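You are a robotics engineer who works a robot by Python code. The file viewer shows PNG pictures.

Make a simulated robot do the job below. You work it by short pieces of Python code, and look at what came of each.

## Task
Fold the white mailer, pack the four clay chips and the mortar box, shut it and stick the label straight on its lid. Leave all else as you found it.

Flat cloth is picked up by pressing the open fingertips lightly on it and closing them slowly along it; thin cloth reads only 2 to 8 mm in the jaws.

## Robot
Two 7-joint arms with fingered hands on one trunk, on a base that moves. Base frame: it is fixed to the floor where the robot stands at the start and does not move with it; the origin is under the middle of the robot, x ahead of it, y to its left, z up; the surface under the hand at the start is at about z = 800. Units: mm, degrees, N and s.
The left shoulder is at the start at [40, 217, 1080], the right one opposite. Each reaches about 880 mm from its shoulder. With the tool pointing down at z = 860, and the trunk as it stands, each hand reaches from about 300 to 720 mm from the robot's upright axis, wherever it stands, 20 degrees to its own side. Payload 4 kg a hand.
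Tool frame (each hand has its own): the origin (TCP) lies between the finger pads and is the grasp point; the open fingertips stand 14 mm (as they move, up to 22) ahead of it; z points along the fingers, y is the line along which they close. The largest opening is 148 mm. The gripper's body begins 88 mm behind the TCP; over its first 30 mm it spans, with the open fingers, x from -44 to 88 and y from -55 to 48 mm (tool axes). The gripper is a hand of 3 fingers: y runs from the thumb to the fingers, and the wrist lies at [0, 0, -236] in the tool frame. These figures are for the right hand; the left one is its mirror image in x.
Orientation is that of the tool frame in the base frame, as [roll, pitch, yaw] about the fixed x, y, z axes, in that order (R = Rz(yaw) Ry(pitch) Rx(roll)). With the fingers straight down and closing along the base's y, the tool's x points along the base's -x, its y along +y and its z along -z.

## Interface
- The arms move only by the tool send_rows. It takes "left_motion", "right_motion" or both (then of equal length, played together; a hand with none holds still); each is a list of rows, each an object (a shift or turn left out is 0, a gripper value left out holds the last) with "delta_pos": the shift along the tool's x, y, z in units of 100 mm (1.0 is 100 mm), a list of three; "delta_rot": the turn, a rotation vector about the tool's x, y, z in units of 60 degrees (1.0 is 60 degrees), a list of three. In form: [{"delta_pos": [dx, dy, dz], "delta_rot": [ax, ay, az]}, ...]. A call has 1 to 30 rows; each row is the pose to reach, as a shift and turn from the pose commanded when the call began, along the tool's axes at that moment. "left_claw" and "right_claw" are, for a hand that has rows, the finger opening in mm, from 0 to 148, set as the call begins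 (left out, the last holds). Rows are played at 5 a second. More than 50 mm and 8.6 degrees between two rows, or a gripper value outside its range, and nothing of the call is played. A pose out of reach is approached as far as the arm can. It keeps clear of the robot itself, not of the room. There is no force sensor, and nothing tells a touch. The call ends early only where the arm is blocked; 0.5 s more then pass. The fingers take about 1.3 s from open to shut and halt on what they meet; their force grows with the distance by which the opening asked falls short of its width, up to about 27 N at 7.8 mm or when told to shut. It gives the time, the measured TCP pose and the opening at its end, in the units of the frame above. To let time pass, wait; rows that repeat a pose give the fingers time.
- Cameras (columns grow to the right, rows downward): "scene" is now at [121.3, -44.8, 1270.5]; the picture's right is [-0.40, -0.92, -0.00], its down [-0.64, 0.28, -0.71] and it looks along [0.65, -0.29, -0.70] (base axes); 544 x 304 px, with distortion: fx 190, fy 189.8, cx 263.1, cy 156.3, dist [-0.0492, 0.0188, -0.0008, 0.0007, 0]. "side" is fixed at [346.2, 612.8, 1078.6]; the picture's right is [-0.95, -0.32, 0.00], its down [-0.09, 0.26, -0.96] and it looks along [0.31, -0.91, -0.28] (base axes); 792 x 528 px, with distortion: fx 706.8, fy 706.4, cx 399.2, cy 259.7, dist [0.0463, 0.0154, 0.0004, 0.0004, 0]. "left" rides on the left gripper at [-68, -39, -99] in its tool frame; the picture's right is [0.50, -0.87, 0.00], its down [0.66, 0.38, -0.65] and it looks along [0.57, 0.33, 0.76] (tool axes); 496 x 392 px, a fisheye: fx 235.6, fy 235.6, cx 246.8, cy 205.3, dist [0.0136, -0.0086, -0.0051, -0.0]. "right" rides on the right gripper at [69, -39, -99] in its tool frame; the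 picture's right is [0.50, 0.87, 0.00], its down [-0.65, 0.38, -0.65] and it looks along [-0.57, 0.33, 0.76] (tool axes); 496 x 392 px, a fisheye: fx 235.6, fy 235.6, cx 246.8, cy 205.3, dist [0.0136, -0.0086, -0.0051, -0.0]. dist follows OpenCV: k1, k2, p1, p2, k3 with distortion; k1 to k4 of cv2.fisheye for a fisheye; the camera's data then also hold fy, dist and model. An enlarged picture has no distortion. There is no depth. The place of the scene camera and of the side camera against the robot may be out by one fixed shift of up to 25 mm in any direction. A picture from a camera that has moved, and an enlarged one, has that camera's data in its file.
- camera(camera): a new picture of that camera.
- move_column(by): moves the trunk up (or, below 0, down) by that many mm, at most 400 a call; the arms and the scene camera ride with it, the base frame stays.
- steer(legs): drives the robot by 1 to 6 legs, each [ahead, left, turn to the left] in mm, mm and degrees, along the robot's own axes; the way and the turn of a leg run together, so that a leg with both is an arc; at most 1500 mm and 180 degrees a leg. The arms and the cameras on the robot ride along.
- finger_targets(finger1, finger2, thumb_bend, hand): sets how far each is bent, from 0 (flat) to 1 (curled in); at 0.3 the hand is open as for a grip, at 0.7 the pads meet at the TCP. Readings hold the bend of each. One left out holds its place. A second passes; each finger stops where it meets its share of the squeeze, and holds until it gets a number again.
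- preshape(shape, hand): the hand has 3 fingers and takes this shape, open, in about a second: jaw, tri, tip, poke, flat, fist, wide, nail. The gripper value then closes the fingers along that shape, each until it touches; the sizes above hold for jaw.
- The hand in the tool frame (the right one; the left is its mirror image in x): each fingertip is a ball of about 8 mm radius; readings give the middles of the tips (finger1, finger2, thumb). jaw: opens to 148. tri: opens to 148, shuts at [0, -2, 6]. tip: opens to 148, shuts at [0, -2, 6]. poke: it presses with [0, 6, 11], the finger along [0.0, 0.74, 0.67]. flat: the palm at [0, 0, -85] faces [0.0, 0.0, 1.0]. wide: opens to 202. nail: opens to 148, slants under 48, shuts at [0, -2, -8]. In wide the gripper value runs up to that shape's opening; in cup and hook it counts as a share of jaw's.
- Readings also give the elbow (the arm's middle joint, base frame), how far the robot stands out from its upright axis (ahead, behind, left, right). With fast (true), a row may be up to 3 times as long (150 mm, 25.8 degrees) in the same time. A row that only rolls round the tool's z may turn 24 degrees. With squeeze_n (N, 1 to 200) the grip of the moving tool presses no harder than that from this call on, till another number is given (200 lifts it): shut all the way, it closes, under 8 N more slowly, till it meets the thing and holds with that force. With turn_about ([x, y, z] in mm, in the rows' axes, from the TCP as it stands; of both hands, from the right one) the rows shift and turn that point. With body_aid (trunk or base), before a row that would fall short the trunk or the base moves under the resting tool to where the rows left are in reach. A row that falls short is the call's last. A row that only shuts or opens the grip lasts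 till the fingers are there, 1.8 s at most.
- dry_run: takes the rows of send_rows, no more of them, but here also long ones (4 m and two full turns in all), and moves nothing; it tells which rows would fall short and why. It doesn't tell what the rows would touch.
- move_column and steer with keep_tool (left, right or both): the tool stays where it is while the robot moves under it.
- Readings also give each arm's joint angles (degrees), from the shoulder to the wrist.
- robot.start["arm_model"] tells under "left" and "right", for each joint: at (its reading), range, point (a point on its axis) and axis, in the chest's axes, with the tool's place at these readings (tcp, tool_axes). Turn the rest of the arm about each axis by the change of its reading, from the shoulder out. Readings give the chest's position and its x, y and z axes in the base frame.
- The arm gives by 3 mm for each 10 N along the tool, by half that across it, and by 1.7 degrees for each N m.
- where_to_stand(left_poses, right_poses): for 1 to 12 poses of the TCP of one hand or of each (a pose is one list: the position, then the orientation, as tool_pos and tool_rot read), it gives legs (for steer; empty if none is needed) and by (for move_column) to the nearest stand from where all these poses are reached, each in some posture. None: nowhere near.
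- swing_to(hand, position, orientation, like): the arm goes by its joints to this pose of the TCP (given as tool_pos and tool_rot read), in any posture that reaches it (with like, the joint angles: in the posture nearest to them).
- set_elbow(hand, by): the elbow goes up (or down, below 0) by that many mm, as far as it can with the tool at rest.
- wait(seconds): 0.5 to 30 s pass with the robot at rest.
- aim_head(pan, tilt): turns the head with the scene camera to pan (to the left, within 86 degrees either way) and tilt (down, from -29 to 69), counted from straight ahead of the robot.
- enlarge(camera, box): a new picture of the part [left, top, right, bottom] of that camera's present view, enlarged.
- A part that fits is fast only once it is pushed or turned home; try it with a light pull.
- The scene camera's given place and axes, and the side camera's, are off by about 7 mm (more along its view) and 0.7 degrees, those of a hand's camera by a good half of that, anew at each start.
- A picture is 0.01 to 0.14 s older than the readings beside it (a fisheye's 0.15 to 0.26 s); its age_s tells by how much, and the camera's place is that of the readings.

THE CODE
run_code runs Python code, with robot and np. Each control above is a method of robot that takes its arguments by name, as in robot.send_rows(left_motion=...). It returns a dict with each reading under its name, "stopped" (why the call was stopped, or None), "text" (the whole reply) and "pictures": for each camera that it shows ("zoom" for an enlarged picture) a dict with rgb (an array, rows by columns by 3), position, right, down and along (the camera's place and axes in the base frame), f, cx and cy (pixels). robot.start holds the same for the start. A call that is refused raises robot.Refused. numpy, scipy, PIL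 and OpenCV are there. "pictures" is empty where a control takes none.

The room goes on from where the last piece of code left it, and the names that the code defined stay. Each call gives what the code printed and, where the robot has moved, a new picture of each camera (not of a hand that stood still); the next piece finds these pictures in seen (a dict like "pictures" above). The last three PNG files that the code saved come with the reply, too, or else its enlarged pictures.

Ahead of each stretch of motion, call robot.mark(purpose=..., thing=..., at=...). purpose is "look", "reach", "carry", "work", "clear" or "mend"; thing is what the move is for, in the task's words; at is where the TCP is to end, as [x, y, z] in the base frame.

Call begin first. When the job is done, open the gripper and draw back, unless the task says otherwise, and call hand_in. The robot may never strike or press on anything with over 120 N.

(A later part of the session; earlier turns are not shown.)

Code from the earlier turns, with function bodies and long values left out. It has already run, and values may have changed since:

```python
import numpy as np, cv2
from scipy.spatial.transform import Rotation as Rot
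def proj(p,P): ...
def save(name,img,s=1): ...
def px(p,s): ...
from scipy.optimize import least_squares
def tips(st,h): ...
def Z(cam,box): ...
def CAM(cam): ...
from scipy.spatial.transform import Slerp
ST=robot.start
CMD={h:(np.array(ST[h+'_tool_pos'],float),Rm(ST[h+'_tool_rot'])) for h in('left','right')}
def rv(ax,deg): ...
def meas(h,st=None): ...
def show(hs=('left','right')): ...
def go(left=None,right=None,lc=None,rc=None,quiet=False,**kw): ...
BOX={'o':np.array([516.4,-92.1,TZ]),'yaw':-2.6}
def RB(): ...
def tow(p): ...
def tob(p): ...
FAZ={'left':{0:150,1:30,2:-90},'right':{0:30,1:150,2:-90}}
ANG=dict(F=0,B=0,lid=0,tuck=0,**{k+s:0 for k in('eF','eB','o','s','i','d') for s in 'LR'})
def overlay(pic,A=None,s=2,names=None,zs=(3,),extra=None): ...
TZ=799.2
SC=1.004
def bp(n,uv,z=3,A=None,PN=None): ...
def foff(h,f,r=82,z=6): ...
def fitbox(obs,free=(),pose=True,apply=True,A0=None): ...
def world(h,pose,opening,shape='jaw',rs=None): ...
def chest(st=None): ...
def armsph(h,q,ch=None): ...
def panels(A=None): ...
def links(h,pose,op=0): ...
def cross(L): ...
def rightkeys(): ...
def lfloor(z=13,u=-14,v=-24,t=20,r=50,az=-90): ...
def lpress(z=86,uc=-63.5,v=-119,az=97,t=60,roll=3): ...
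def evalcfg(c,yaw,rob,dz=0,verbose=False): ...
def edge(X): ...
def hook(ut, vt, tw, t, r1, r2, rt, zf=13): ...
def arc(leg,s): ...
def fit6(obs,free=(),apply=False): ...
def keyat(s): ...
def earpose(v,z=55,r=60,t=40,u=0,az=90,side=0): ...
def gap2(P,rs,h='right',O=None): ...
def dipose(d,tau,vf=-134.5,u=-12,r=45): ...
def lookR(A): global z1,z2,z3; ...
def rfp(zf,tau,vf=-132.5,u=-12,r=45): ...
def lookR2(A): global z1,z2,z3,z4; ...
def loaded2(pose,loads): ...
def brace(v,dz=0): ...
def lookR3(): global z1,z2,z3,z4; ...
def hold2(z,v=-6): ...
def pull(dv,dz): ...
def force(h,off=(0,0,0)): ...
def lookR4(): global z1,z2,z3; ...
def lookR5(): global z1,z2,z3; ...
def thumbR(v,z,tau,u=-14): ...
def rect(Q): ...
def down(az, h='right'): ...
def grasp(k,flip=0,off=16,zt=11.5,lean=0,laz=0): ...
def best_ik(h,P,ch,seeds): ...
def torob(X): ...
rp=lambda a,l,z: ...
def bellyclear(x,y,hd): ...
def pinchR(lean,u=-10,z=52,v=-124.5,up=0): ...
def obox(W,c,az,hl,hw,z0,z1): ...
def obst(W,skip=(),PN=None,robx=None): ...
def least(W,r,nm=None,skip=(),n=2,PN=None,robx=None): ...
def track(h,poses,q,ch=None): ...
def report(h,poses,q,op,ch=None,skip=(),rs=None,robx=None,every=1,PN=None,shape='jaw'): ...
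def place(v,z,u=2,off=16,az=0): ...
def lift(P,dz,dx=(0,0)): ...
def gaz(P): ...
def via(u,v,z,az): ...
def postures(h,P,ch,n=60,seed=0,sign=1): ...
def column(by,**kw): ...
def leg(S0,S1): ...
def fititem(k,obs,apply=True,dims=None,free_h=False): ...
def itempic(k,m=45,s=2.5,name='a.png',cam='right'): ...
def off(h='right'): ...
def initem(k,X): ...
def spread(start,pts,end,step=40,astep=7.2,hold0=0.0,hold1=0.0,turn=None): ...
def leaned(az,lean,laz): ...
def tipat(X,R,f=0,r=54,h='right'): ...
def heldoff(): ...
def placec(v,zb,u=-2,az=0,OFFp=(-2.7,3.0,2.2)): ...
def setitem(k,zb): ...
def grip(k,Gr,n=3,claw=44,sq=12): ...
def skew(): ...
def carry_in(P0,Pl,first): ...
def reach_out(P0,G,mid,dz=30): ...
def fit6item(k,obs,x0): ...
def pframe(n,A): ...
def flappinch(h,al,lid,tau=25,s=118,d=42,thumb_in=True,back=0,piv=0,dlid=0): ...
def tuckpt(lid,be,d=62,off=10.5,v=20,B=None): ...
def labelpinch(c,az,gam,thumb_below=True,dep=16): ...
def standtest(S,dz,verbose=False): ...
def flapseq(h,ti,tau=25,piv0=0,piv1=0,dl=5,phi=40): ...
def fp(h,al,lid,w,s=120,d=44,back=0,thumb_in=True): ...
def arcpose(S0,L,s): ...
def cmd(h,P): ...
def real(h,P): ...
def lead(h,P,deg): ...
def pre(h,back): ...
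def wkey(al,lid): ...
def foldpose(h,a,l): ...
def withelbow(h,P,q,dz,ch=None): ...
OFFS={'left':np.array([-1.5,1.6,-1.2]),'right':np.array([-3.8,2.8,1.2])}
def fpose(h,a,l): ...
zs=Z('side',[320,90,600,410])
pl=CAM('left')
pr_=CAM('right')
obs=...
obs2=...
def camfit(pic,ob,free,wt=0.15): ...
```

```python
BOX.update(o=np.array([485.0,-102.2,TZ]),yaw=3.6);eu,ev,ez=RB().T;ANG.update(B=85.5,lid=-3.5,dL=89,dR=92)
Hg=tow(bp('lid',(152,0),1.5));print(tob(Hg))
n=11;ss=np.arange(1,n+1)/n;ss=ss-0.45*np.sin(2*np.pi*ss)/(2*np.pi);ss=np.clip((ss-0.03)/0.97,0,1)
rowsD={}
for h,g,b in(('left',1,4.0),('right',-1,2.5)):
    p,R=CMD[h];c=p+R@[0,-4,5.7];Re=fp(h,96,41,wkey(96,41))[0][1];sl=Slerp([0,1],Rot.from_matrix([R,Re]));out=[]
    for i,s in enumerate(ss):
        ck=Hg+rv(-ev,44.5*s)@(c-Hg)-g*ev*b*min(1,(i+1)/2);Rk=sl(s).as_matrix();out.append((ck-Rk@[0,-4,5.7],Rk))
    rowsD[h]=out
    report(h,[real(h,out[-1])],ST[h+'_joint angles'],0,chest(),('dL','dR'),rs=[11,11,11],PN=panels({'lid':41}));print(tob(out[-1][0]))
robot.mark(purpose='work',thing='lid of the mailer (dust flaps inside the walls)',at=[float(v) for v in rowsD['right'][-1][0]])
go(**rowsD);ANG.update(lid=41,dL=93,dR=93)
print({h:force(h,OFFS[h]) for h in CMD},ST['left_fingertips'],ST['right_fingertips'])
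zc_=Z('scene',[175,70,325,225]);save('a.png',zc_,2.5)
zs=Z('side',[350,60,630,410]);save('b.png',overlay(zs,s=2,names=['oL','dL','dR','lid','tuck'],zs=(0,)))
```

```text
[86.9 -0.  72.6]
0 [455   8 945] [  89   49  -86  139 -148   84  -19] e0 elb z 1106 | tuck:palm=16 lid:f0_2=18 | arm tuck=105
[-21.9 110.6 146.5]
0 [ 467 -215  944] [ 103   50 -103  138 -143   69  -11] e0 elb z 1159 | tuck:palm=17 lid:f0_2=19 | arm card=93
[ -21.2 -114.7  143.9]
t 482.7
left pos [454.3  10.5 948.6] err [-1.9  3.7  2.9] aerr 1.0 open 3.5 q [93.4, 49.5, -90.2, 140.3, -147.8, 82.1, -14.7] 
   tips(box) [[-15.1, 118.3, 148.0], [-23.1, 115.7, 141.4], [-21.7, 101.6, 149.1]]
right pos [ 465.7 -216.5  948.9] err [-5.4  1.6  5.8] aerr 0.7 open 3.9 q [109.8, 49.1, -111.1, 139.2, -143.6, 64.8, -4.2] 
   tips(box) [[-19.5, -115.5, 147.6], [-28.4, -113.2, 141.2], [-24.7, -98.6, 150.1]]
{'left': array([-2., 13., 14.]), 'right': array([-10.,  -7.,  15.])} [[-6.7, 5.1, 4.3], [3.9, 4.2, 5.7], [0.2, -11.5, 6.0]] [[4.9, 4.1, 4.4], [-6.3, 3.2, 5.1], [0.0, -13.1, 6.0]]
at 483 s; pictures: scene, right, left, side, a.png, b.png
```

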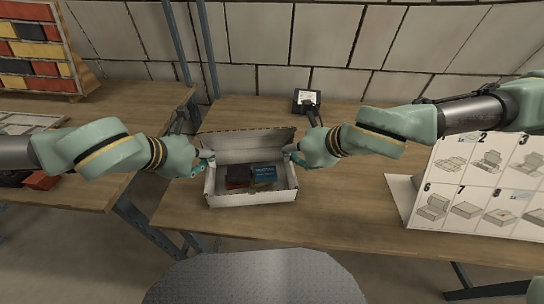

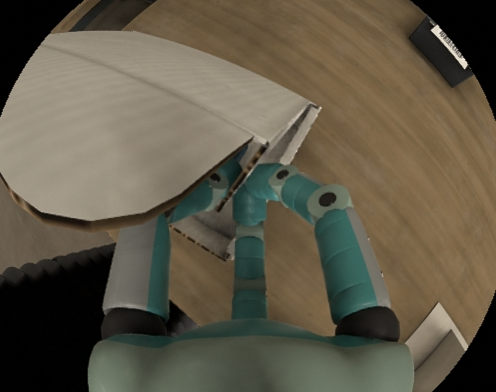

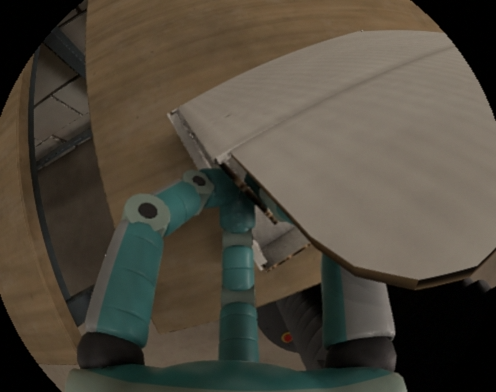

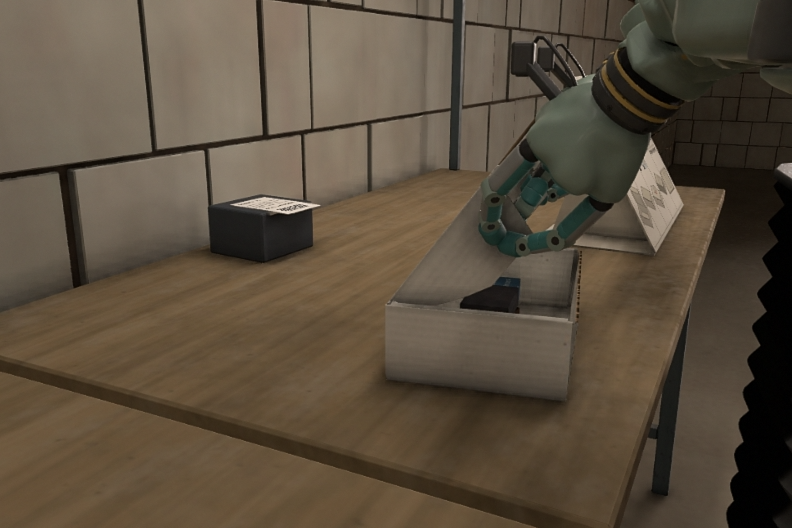

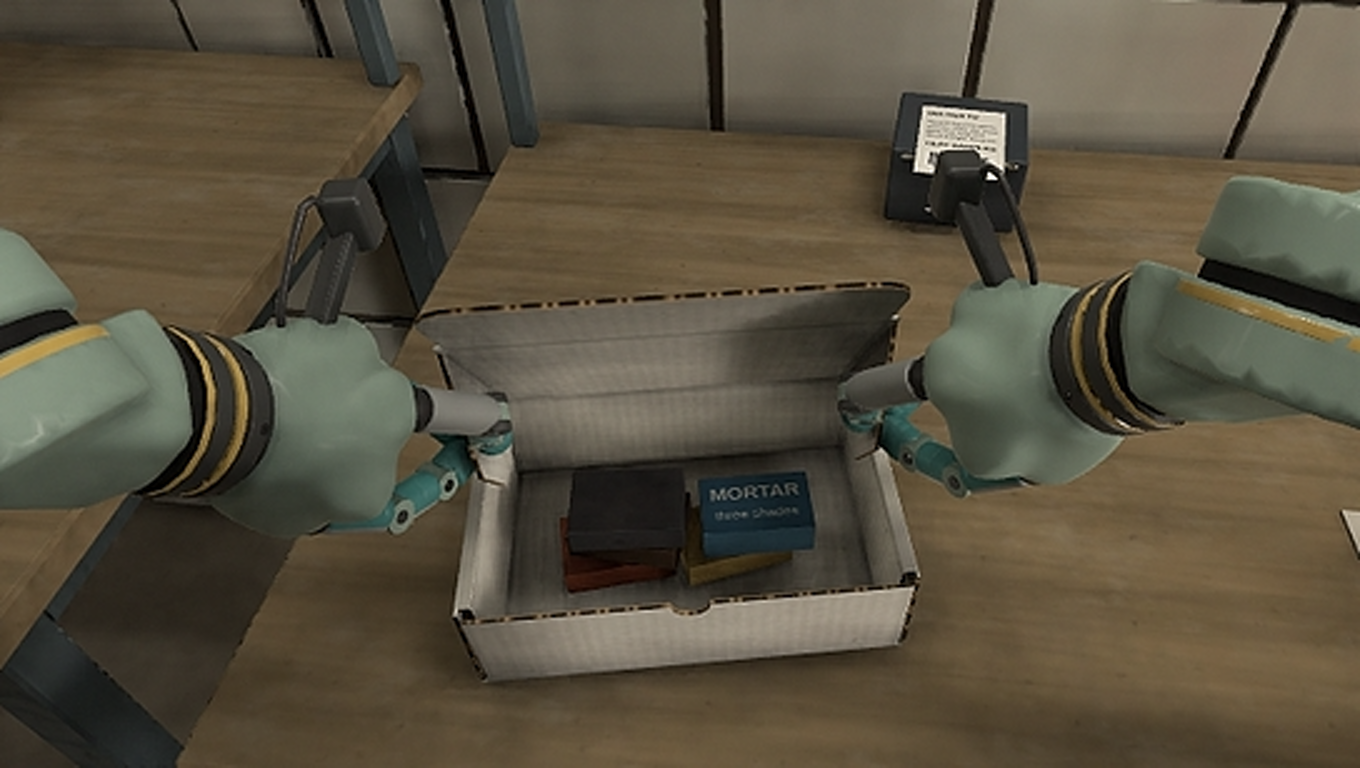

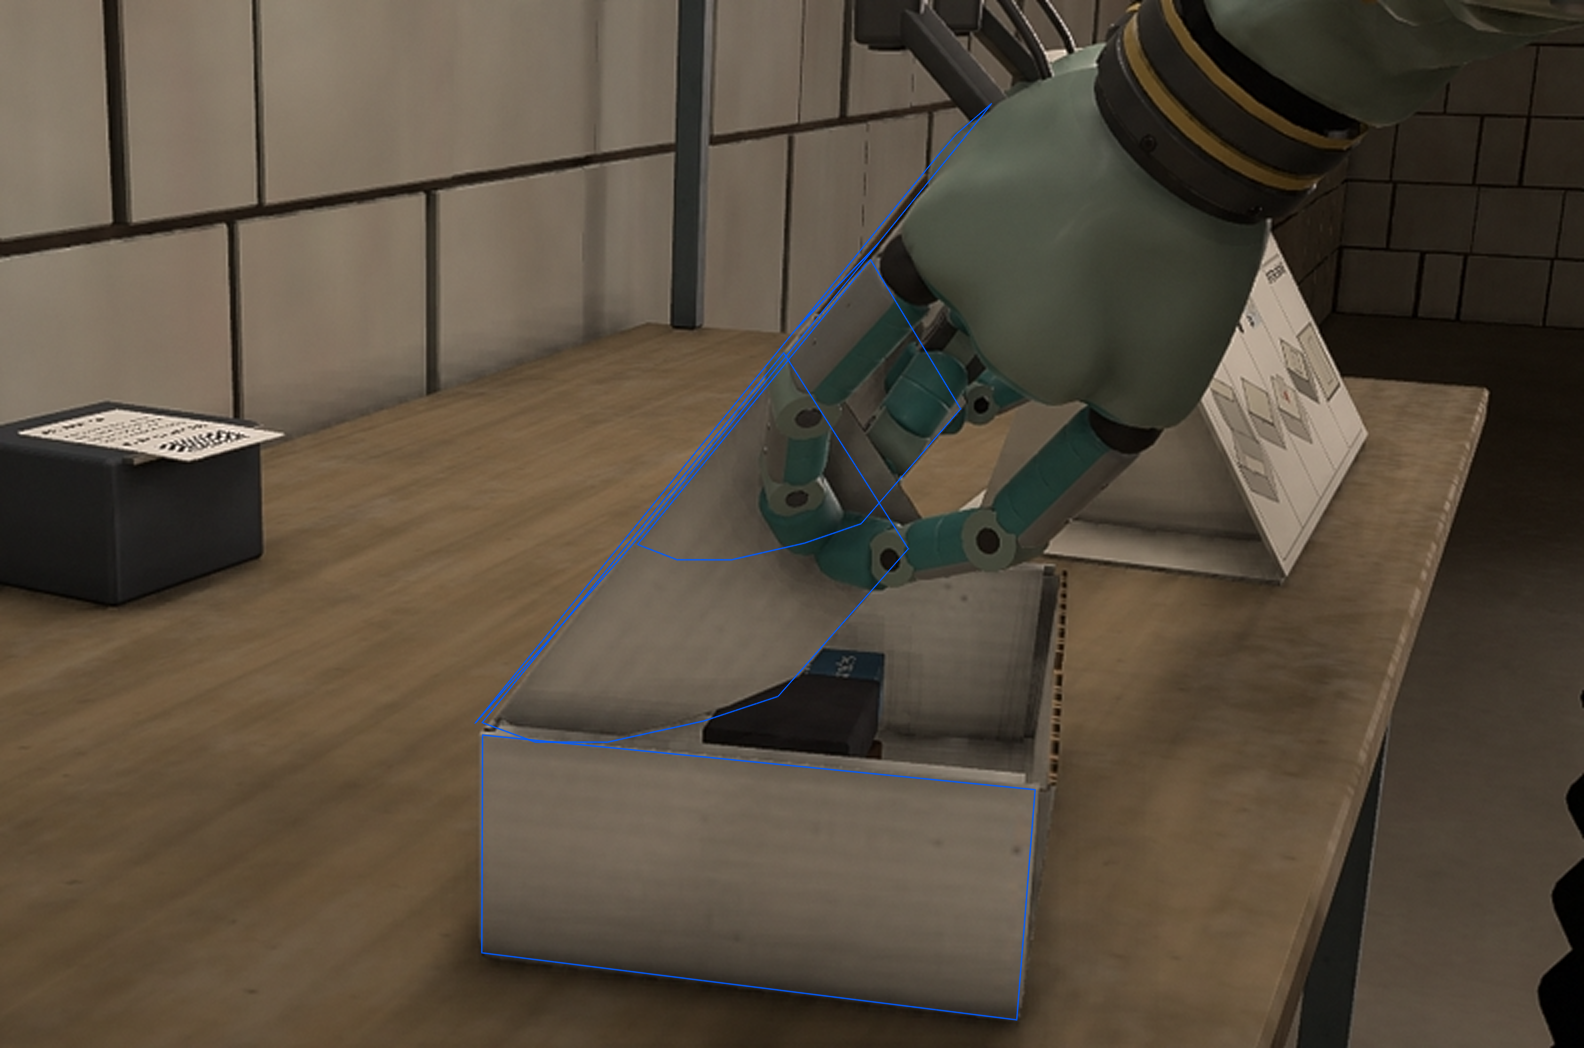

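```python
ANG.update(lid=40,dL=90,dR=90)
def exitpose(h):
    p,R=real(h,CMD[h]);return (p-eu*27+ez*22,rv(ev,4)@R)
RP=10.5
def ballL(phi,be,psi0=35.5,g0=25,push=0,hinge=(86.9,72.6)):
    """middle of the pad's end ball (box u,z) for lid lean phi from upright and tuck angle be, rolling from the edge onto the face"""
    ps=phi+be;e=lambda a:np.array([-np.sin(np.radians(a)),np.cos(np.radians(a))]);H=np.array(hinge)+158.1*e(phi);n=e(ps-90)
    ov=g0-(ps-psi0)
    if ov>0: return H+68.5*e(ps)+1.5*n+(RP-push)*e(ps-90+ov)
    return H+(68.5+RP*np.radians(ov))*e(ps)+(1.5+RP-push)*n
def Lpose(uz,v=0,tilt=0):
    R=rv(-ev,tilt)@down(BOX['yaw']+60);return (tow([uz[0],v,uz[1]])-R@foff('left',0,84.5,6.5),R)
def Rstop(u=124.5,z=63,v=-12): return (tow([u,v,z+6]),down(BOX['yaw']-60))
XL,XR=exitpose('left'),exitpose('right')
b0=ballL(35.5,0);print(b0)
preL=Lpose(b0+[16,22])
tL=spread(XL,[tow([-72,132,205]),tow([-95,95,270]),tow([-112,40,288])],preL,step=26)
tR=spread(XR,[tow([-45,-165,178]),tow([50,-190,165]),tow([128,-110,125])],Rstop(131,72),step=32)
print(len(tL),len(tR))
qL=report('left',[XL],ST['left_joint angles'],32,chest());qR=report('right',[XR],ST['right_joint angles'],32,chest())
for i,P in enumerate(tL): qL=report('left',[P],qL,min(148,32+23*(i+1)),chest())
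for i,P in enumerate(tR+[Rstop()]): qR=report('right',[P],qR,min(76,32+23*(i+1)),chest())
Wr=world('right',Rstop(),76);Wa,ra=armsph('right',qR)
for ph,be in((35.5,0),(48,12),(54,60),(60,104),(69,104)):
    P=Lpose(ballL(ph,be));qL=report('left',[P],qL,148,chest(),PN=panels({'lid':ph+4.5,'tuck':be}));W,r_,_=world('left',P,148)
    print('    to right arm',(np.linalg.norm(W[:,None]-np.vstack([Wa,Wr[0]]),axis=2)-np.r_[ra,Wr[1]]-r_[:,None]).min().round())
```

```text
[-38.3 267.1]
11 16
0 [428   7 967] [  97   49  -88  141 -138   84  -16] e0 elb z 1140 | dL:tip0=2 lid:f0_2=24 | arm tuck=130
0 [ 440 -217  966] [ 114   50 -109  140 -133   65   -8] e0 elb z 1205 | dR:tip0=2 lid:f0_2=25 | arm tuck=131
0 [422  16 974] [  99   50  -87  140 -132   84  -22] e0 elb z 1151 | dL:tip0=16 lid:f0_2=26 | arm tuck=139
0 [415  22 985] [ 102   50  -87  138 -125   86  -28] e0 elb z 1163 | dL:tip0=26 lid:tip0=28 | arm tuck=149
0 [407  25 999] [ 105   49  -86  136 -119   89  -33] e0 elb z 1178 | lid:tip0=32 dL:tip0=34 | arm tuck=160
0 [ 399   21 1020] [ 109   47  -85  133 -113   92  -39] e0 elb z 1199 | tuck:tip0=35 lid:tip0=38 | arm tuck=175
0 [ 391    4 1051] [ 113   42  -84  128 -107   97  -43] e0 elb z 1228 | tuck:tip0=31 lid:tip0=53 | arm tuck=195
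0 [ 383  -18 1072] [ 117   36  -83  124 -103  101  -47] e0 elb z 1252 | tuck:tip0=27 lid:tip0=69 | arm tuck=209
0 [ 374  -50 1083] [ 119   29  -83  119 -100  104  -49] e0 elb z 1271 | tuck:tip0=26 lid:tip0=79 | arm tuck=218
0 [ 371  -74 1088] [120  24 -84 114 -98 106 -52] e0 elb z 1283 | tuck:tip0=27 lid:tip0=83 | arm tuck=222
0 [ 372  -90 1092] [121  19 -86 109 -97 108 -57] e0 elb z 1291 | tuck:tip0=28 lid:tip0=84 | arm tuck=225
0 [ 374 -101 1094] [121  16 -87 105 -96 111 -63] e0 elb z 1298 | tuck:tip0=29 lid:tip0=83 | arm tuck=226
0 [ 378 -109 1095] [122  13 -89 100 -95 113 -68] e0 elb z 1302 | tuck:tip0=29 lid:tip0=81 | arm tuck=224
0 [ 441 -235  971] [ 116   52 -110  138 -126   64  -16] e0 elb z 1209 | dR:tip0=22 lid:tip0=32 | arm tuck=140
0 [ 444 -251  975] [ 118   55 -111  136 -119   64  -24] e0 elb z 1211 | dR:tip2=30 tuck:f2_1=31 | arm card=146
0 [ 448 -265  977] [ 119   56 -112  134 -114   65  -32] e0 elb z 1213 | dR:tip2=26 tuck:f2_1=29 | arm card=149
0 [ 458 -274  977] [ 120   55 -113  130 -110   66  -40] e0 elb z 1215 | dR:tip2=21 tuck:f2_1=25 | arm card=147
0 [ 490 -283  973] [ 118   53 -113  121 -105   66  -51] e0 elb z 1215 | dR:f2_2=11 lid:f2_2=14 | arm card=134
0 [ 532 -288  967] [ 116   49 -113  110 -100   68  -62] e0 elb z 1215 | lid:f2_2=18 dR:f2_2=19 | arm card=118
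0 [ 564 -283  959] [ 114   44 -113  100  -96   69  -71] e0 elb z 1213 | dR:f2_2=29 lid:f2_2=29 | arm card=108
0 [ 596 -254  945] [ 110   35 -113   90  -94   71  -76] e0 elb z 1209 | dR:tip2=36 lid:tip2=36 | arm card=105
0 [ 617 -218  930] [ 108   27 -113   80  -92   73  -81] e0 elb z 1201 | oR:tip1=40 dR:tip1=41 | arm card=103
0 [ 620 -192  919] [ 106   22 -114   75  -92   75  -83] e0 elb z 1197 | B:tip1=24 dR:tip1=24 | arm tuck=107
0 [ 620 -171  909] [ 105   17 -114   71  -91   77  -86] e0 elb z 1192 | dR:tip1=16 lid:tip1=16 | arm tuck=99
0 [ 619 -153  900] [ 104   13 -115   67  -90   80  -89] e0 elb z 1187 | lid:tip1=13 B:tip1=14 | arm tuck=91
0 [ 619 -138  893] [ 103    9 -116   62  -90   83  -93] e0 elb z 1181 | B:tip1=12 lid:tip1=12 | arm tuck=85
0 [ 618 -126  887] [ 102    5 -117   57  -89   85  -97] e0 elb z 1175 | B:f1_2=11 lid:f1_2=11 | arm tuck=79
0 [ 617 -115  882] [ 101    2 -118   52  -89   88 -101] e0 elb z 1169 | B:f1_2=10 lid:f1_2=10 | arm tuck=69
0 [ 616 -106  877] [ 100   -2 -119   47  -89   92 -106] e0 elb z 1162 | B:f2_2=10 lid:f2_2=10 | arm tuck=56
0 [ 610 -106  868] [ 100   -1 -119   50  -89   90 -103] e0 elb z 1160 | B:f2_2=2 lid:f2_2=2 | arm tuck=54
0 [ 362 -110 1073] [120  13 -88 106 -95 110 -62] e0 elb z 1289 | tuck:tip0=2 lid:tip0=66 | arm tuck=207
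    to right arm 14.0
0 [ 317 -113 1029] [115  13 -86 118 -97 106 -47] e0 elb z 1263 | tuck:tip0=2 lid:tip0=62 | arm tuck=207
    to right arm 15.0
0 [ 301 -114  958] [ 107   11  -89  125 -105  101  -37] e0 elb z 1216 | tuck:tip0=4 belly:tip1=31 | arm lid=207
    to right arm 48.0
0 [ 326 -112  913] [ 103   12  -95  123 -111   97  -39] e0 elb z 1186 | tuck:tip0=5 F:tip0=27 | arm lid=169
    to right arm 62.0
0 [ 322 -112  889] [ 100   11  -97  124 -114   96  -37] e0 elb z 1169 | tuck:tip0=5 F:tip0=6 | arm lid=164
    to right arm 66.0
at 483 s; pictures: none, as the robot has not moved
```

```python
import inspect
ps=CAM('side');pc=CAM('scene');pl=CAM('left');pr=CAM('right')
zs=Z('side',[300,40,680,420])
save('a.png',zs);save('b.png',pc,2);save('c.png',np.hstack([pl['rgb'],pr['rgb']]),1.5)
show()
print(FAZ,RP,SC)
```

```text
left pos [454.3  10.5 948.6] err [-1.9  3.7  2.9] aerr 1.0 open 3.5 q [93.4, 49.5, -90.2, 140.3, -147.8, 82.1, -14.7] 
   tips(box) [[-15.1, 118.3, 148.0], [-23.1, 115.7, 141.4], [-21.7, 101.6, 149.1]]
right pos [ 465.7 -216.5  948.9] err [-5.4  1.6  5.8] aerr 0.7 open 3.9 q [109.8, 49.1, -111.1, 139.2, -143.6, 64.8, -4.2] 
   tips(box) [[-19.5, -115.5, 147.6], [-28.4, -113.2, 141.2], [-24.7, -98.6, 150.1]]
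{'left': {0: 150, 1: 30, 2: -90}, 'right': {0: 30, 1: 150, 2: -90}} 10.5 1.004
at 483 s; pictures: a.png, b.png, c.png
```

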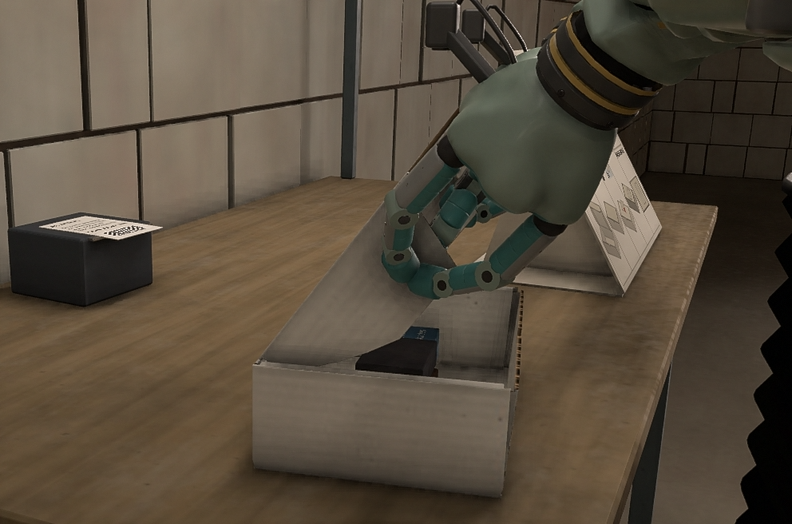

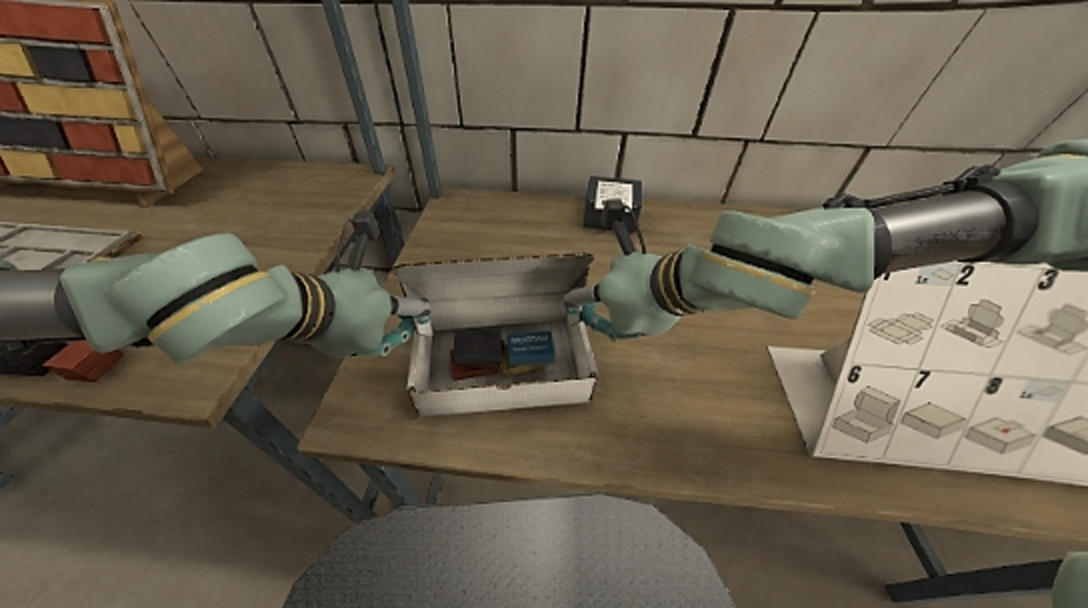

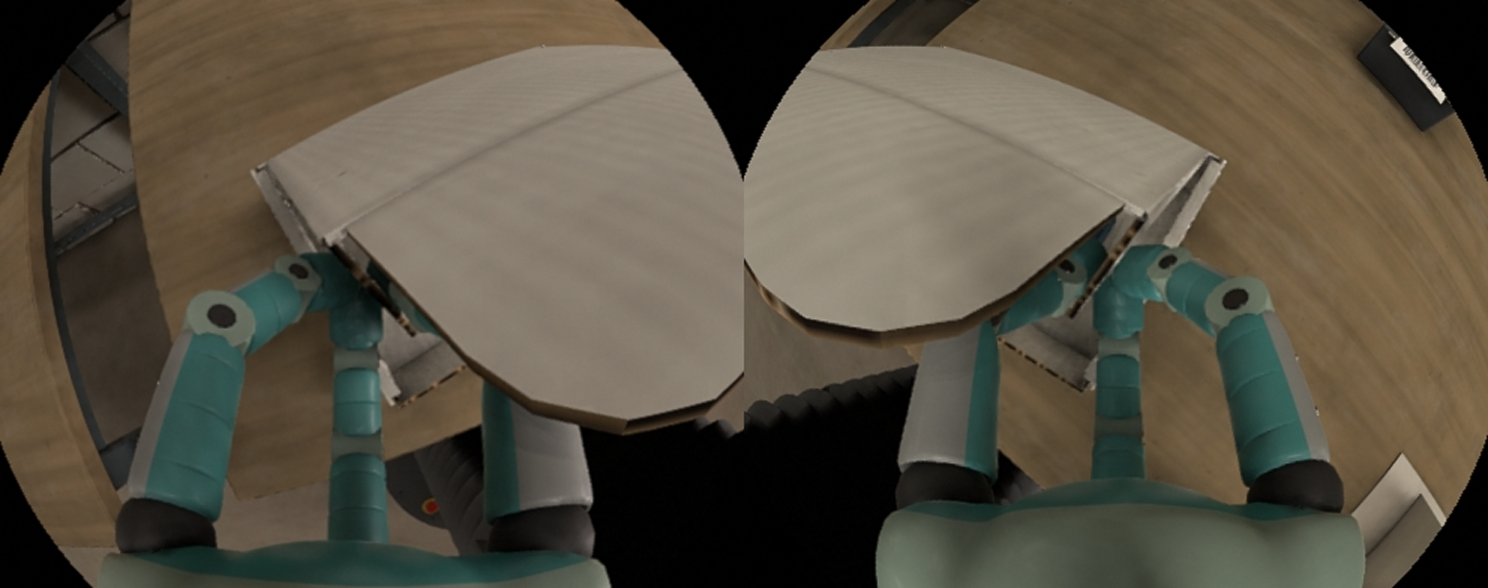

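```python
def hh(PL,PR,oL,oR,qL=None,qR=None):
    A,ra,na=world('left',PL,oL);B,rb,nb=world('right',PR,oR);na=list(na);nb=list(nb)
    if qL is not None: a,b=armsph('left',qL);A=np.vstack([A,a]);ra=np.r_[ra,b];na+=['arm']*len(b)
    if qR is not None: a,b=armsph('right',qR);B=np.vstack([B,a]);rb=np.r_[rb,b];nb+=['arm']*len(b)
    D=np.linalg.norm(A[:,None]-B[None],axis=2)-ra[:,None]-rb[None];i,j=np.unravel_index(D.argmin(),D.shape);return '%s-%s %.0f'%(na[i],nb[j],D[i,j])
qL0=np.array(ST['left_joint angles']);qR0=np.array(ST['right_joint angles'])
print('preL',tob(preL[0]).round(1),gaz(preL),len(tL),len(tR))
PR0=meas('right')
QL=track('left',tL,qL0)
for P,(q,e) in zip(tL,QL): print(tob(P[0]).round(),q.round(),round(e),hh(P,PR0,148,4,q,qR0))
report('left',tL,qL0,148,chest())
print('right')
QR=track('right',tR,qR0)
for P,(q,e) in zip(tR,QR): print(tob(P[0]).round(),q.round(),round(e),hh(preL,P,148,76,QL[-1][0],q))
report('right',tR,qR0,76,chest())
print(tob(XL[0]),tob(XR[0]))
```

```text
preL [-106.8    0.   295.6] 63.6 11 16
[-56. 122. 175.] [  99.   50.  -87.  140. -132.   85.  -22.] 0 tip2-f2_1 115
[-62. 128. 185.] [ 102.   50.  -86.  138. -126.   86.  -28.] 0 tip2-f2_1 122
[-70. 132. 200.] [ 105.   49.  -86.  136. -119.   89.  -33.] 0 tip2-f2_1 128
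[-78. 129. 221.] [ 109.   47.  -85.  133. -113.   93.  -39.] 0 tip2-f2_1 131
[-87. 112. 252.] [ 113.   42.  -84.  128. -107.   97.  -43.] 0 tip2-f2_0 130
[-97.  90. 273.] [ 117.   36.  -83.  124. -103.  101.  -47.] 0 tip2-palm 119
[-108.   60.  283.] [ 118.   29.  -83.  119. -100.  104.  -49.] 0 tip2-palm 101
[-112.   35.  289.] [120.  24. -84. 114. -98. 106. -52.] 0 tip2-palm 88
[-112.   20.  293.] [121.  19. -85. 109. -97. 108. -57.] 0 tip2-palm 81
[-110.    8.  295.] [121.  16. -87. 105. -96. 111. -63.] 0 tip2-palm 74
[-107.    0.  296.] [122.  13. -89. 100. -95. 113. -68.] 0 tip2-neck 68
0 [422  16 974] [  99   50  -87  140 -132   85  -22] e0 elb z 1150 | tuck:f2_0=35 dL:tip0=38 | arm tuck=139
1 [415  22 985] [ 102   50  -86  138 -126   86  -28] e0 elb z 1162 | tuck:f2_1=37 lid:tip0=41 | arm tuck=149
2 [407  25 999] [ 105   49  -86  136 -119   89  -33] e0 elb z 1177 | tuck:f2_1=40 lid:tip0=42 | arm tuck=160
3 [ 399   21 1020] [ 109   47  -85  133 -113   93  -39] e0 elb z 1198 | lid:tip0=42 tuck:tip0=42 | arm tuck=175
4 [ 391    4 1051] [ 113   42  -84  128 -107   97  -43] e0 elb z 1227 | tuck:tip0=31 lid:tip0=53 | arm tuck=195
5 [ 383  -18 1072] [ 117   36  -83  124 -103  101  -47] e0 elb z 1252 | tuck:tip0=27 lid:tip0=69 | arm tuck=209
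6 [ 374  -50 1083] [ 118   29  -83  119 -100  104  -49] e0 elb z 1270 | tuck:tip0=26 lid:tip0=79 | arm tuck=218
7 [ 371  -74 1088] [120  24 -84 114 -98 106 -52] e0 elb z 1283 | tuck:tip0=27 lid:tip0=83 | arm tuck=222
8 [ 372  -90 1092] [121  19 -85 109 -97 108 -57] e0 elb z 1291 | tuck:tip0=28 lid:tip0=84 | arm tuck=225
9 [ 374 -101 1094] [121  16 -87 105 -96 111 -63] e0 elb z 1297 | tuck:tip0=29 lid:tip0=83 | arm tuck=225
10 [ 378 -109 1095] [122  13 -89 100 -95 113 -68] e0 elb z 1302 | tuck:tip0=29 lid:tip0=81 | arm tuck=224
right
[ -52. -129.  172.] [ 116.   53. -110.  138. -126.   64.  -16.] 0 tip2-palm 58
[ -51. -146.  176.] [ 118.   55. -111.  136. -120.   64.  -24.] 0 tip2-palm 71
[ -47. -160.  178.] [ 119.   56. -111.  134. -114.   65.  -33.] 0 tip2-f2_0 81
[ -38. -170.  178.] [ 119.   55. -112.  130. -110.   66.  -40.] 0 tip2-f2_0 93
[  -6. -180.  174.] [ 118.   53. -113.  121. -105.   67.  -51.] 0 cam-wrist 107
[  35. -188.  168.] [ 116.   49. -113.  110. -100.   68.  -62.] 0 cam-wrist 110
[  68. -186.  160.] [ 113.   44. -113.  100.  -96.   70.  -71.] 0 cam-arm 113
[ 101. -158.  146.] [ 110.   36. -113.   90.  -94.   71.  -76.] 0 cam-arm 107
[ 124. -123.  131.] [ 107.   27. -113.   80.  -93.   73.  -81.] 0 cam-arm 103
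[129. -98. 119.] [ 106.   22. -113.   75.  -92.   75.  -83.] 0 cam-arm 94
[130. -77. 109.] [ 105.   17. -114.   71.  -91.   78.  -86.] 0 cam-arm 84
[131. -60. 101.] [ 104.   13. -115.   67.  -91.   80.  -89.] 0 cam-arm 74
[131. -45.  94.] [ 103.    9. -115.   62.  -90.   83.  -93.] 0 cam-arm 64
[132. -32.  88.] [ 102.    5. -116.   57.  -90.   86.  -97.] 0 cam-arm 47
[131. -21.  83.] [ 101.    2. -117.   52.  -89.   89. -101.] 0 cam-arm 32
[131. -12.  78.] [ 100.   -2. -119.   47.  -89.   92. -106.] 0 cam-arm 19
0 [ 441 -235  971] [ 116   53 -110  138 -126   64  -16] e0 elb z 1207 | dR:tip0=27 lid:tip0=32 | arm card=140
1 [ 444 -251  975] [ 118   55 -111  136 -120   64  -24] e0 elb z 1209 | dR:tip2=30 tuck:f2_1=31 | arm card=145
2 [ 448 -265  977] [ 119   56 -111  134 -114   65  -33] e0 elb z 1211 | dR:tip2=26 tuck:f2_1=29 | arm card=148
3 [ 458 -274  977] [ 119   55 -112  130 -110   66  -40] e0 elb z 1213 | dR:tip2=21 tuck:f2_1=25 | arm card=146
4 [ 490 -283  973] [ 118   53 -113  121 -105   67  -51] e0 elb z 1214 | dR:f2_2=11 lid:f2_2=14 | arm card=134
5 [ 532 -288  967] [ 116   49 -113  110 -100   68  -62] e0 elb z 1213 | lid:f2_2=18 dR:f2_2=19 | arm card=117
6 [ 564 -283  959] [ 113   44 -113  100  -96   70  -71] e0 elb z 1212 | dR:f2_2=29 lid:f2_2=29 | arm card=107
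7 [ 596 -254  945] [ 110   36 -113   90  -94   71  -76] e0 elb z 1208 | dR:tip2=36 lid:tip2=36 | arm card=104
8 [ 617 -218  930] [ 107   27 -113   80  -93   73  -81] e0 elb z 1200 | oR:tip1=40 dR:tip1=41 | arm card=102
9 [ 620 -192  919] [ 106   22 -113   75  -92   75  -83] e0 elb z 1196 | B:tip1=24 dR:tip1=24 | arm tuck=107
10 [ 620 -171  909] [ 105   17 -114   71  -91   78  -86] e0 elb z 1191 | dR:tip1=16 lid:tip1=16 | arm tuck=99
11 [ 619 -153  900] [ 104   13 -115   67  -91   80  -89] e0 elb z 1186 | lid:tip1=13 B:tip1=14 | arm tuck=91
12 [ 619 -138  893] [ 103    9 -115   62  -90   83  -93] e0 elb z 1181 | B:tip1=12 lid:tip1=12 | arm tuck=85
13 [ 618 -126  887] [ 102    5 -116   57  -90   86  -97] e0 elb z 1175 | B:f1_2=11 lid:f1_2=11 | arm tuck=79
14 [ 617 -115  882] [ 101    2 -117   52  -89   89 -101] e0 elb z 1168 | B:f1_2=10 lid:f1_2=10 | arm tuck=69
15 [ 616 -106  877] [ 100   -2 -119   47  -89   92 -106] e0 elb z 1161 | B:f2_2=10 lid:f2_2=10 | arm tuck=56
[-50.3 112.3 167.3] [ -51.8 -111.7  167.1]
at 483 s; pictures: none, as the robot has not moved
```

```python
PL0=real('left',CMD['left'])
for op in (24,32,40,48):
    for dv in (3,6):
        out=[]
        for t in (0,0.33,0.66,1):
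            P=(PL0[0]*(1-t)+XL[0]*t+ev*dv*min(1,t*3),rv(ev,4*t)@PL0[1]);W,r,nm=world('left',P,op);out.append(least(W,r,nm,(),2,PN=panels({'dL':87})))
        print(op,dv,' | '.join(out))
save('a.png',overlay(CAM('side'),s=2,names=['lid','tuck','dL','dR','oL','F'],zs=(0,))[80:860,560:1360])
zl=Z('left',[130,90,330,290]);zr=Z('right',[170,90,370,290]);save('b.png',np.hstack([zl['rgb'],zr['rgb']]))
```

```text
24 3 dL:tip1=-7 lid:f0_2=18 | dL:tip1=-3 lid:f0_2=22 | dL:tip0=-1 lid:f0_2=24 | dL:tip0=2 lid:f0_2=27
24 6 dL:tip1=-7 lid:f0_2=18 | dL:tip1=-1 lid:f0_2=24 | dL:tip0=2 lid:f0_2=26 | dL:tip0=4 lid:f0_2=29
32 3 dL:tip1=-4 lid:f0_2=17 | dL:tip1=1 lid:f0_2=21 | dL:tip0=1 lid:f0_2=23 | dL:tip0=2 lid:f0_2=26
32 6 dL:tip1=-4 lid:f0_2=17 | dL:tip1=2 lid:f0_2=23 | dL:tip0=4 lid:f0_2=25 | dL:tip0=5 lid:f0_2=28
40 3 dL:tip1=0 lid:f0_2=16 | dL:tip0=3 lid:f0_2=20 | dL:tip0=3 lid:f0_2=23 | dL:tip0=4 lid:f0_2=25
40 6 dL:tip1=0 lid:f0_2=16 | dL:tip1=6 lid:f0_2=22 | dL:tip0=6 lid:f0_2=25 | dL:tip0=7 lid:f0_2=27
48 3 dL:tip0=3 lid:f0_2=15 | dL:tip0=6 lid:f0_2=19 | dL:tip0=6 lid:f0_2=22 | dL:tip0=6 lid:f0_2=24
48 6 dL:tip0=3 lid:f0_2=15 | dL:tip0=9 lid:f0_2=21 | dL:tip0=9 lid:f0_2=24 | dL:tip0=9 lid:f0_2=26
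at 483 s; pictures: a.png, b.png
```

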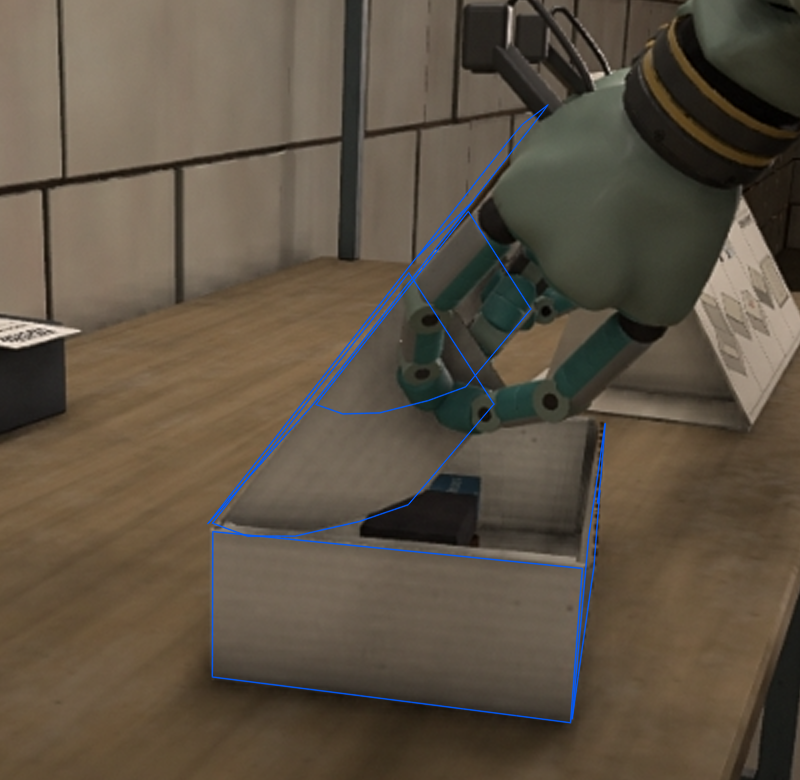

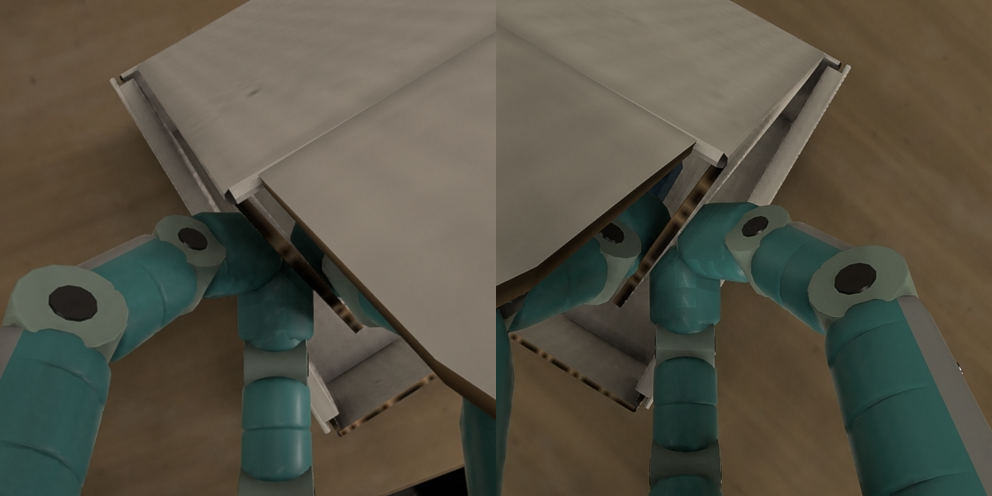

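```python
XL2=(XL[0]+ev*6,XL[1])
e1=[(PL0[0]+ev*2,PL0[1]),(PL0[0]+ev*5+(XL[0]-PL0[0])*0.15,rv(ev,0.6)@PL0[1]),(PL0[0]+ev*6+(XL[0]-PL0[0])*0.5,rv(ev,2)@PL0[1]),XL2]
robot.mark(purpose='clear',thing='left dust flap of the mailer',at=XL2[0].round().tolist())
go(left=[cmd('left',P) for P in e1],lc=52)
robot.mark(purpose='reach',thing='tuck flap of the mailer lid',at=preL[0].round().tolist())
tL2=[(P[0]+ev*6*max(0,1-i/4),P[1]) for i,P in enumerate(tL)]
go(left=[cmd('left',P) for P in tL2],lc=148)
show(['right'])
zs=Z('side',[300,20,680,400]);save('a.png',zs)
```

```text
t 484.6
left pos [429.4  12.2 966.2] err [ 0.5  1.1 -1.5] aerr 0.5 open 51.9 q [96.8, 50.8, -87.2, 142.2, -138.1, 83.9, -15.9] 
   tips(box) [[-18.5, 135.2, 169.6], [-69.0, 127.4, 141.4], [-48.7, 84.7, 175.4]]
t 487.4
left pos [ 378.5 -108.5 1094.4] err [-1.4  2.  -1.6] aerr 0.3 open 147.8 q [123.1, 13.7, -89.5, 101.6, -93.5, 111.6, -66.7] 
   tips(box) [[-24.7, 1.6, 289.7], [-148.3, 71.6, 289.7], [-147.9, -70.4, 289.4]]
right pos [ 465.9 -216.9  948.5] err [-5.2  1.2  5.4] aerr 0.7 open 4.1 q [109.8, 49.1, -111.0, 139.2, -143.7, 64.8, -4.2] 
   tips(box) [[-19.3, -116.0, 147.2], [-27.6, -113.4, 142.3], [-24.6, -99.0, 149.7]]
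at 487 s; pictures: scene, left, side, a.png
```

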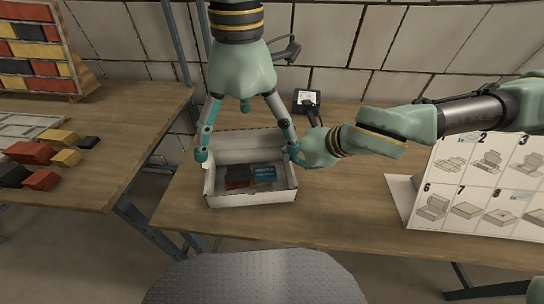

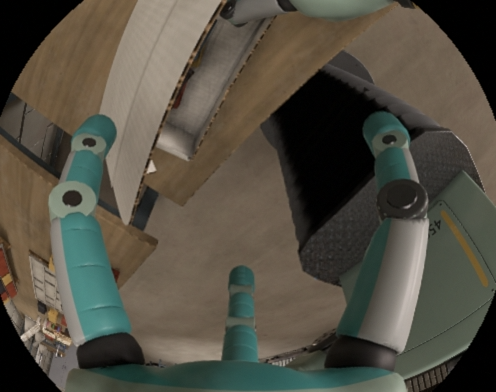

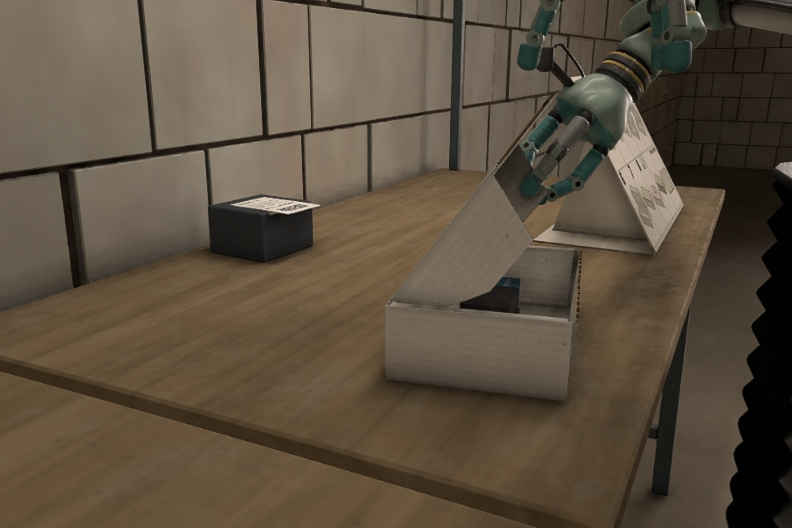

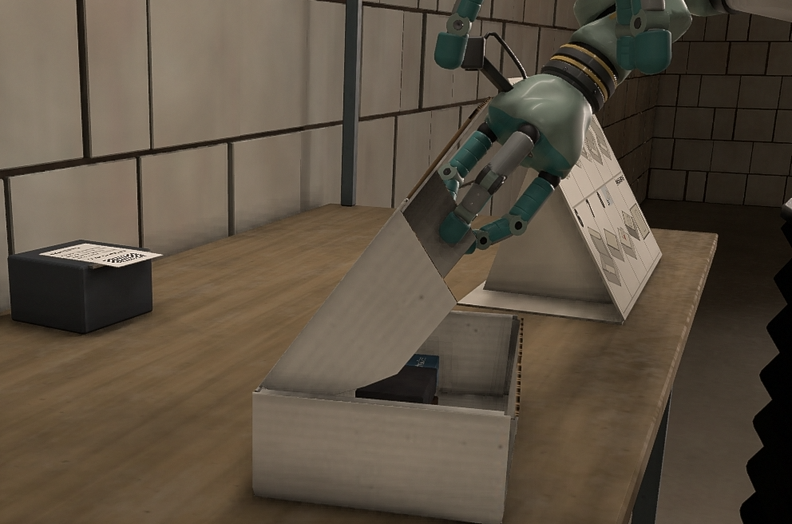

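```python
zs=Z('side',[440,10,640,210]);print(zs['rgb'].shape)
T0=tips(ST,'left')
save('a.png',overlay(zs,s=1,names=['lid','tuck','dL','dR'],zs=(0,),extra=list(T0)),1.5)
z2=Z('side',[440,130,620,310]);save('b.png',z2,1.5)
pl=CAM('left');save('c.png',overlay(pl,s=2,names=['lid','tuck','F','oL'],zs=(0,),extra=list(T0)))
```

```text
(524, 792, 3)
at 487 s; pictures: a.png, b.png, c.png
```

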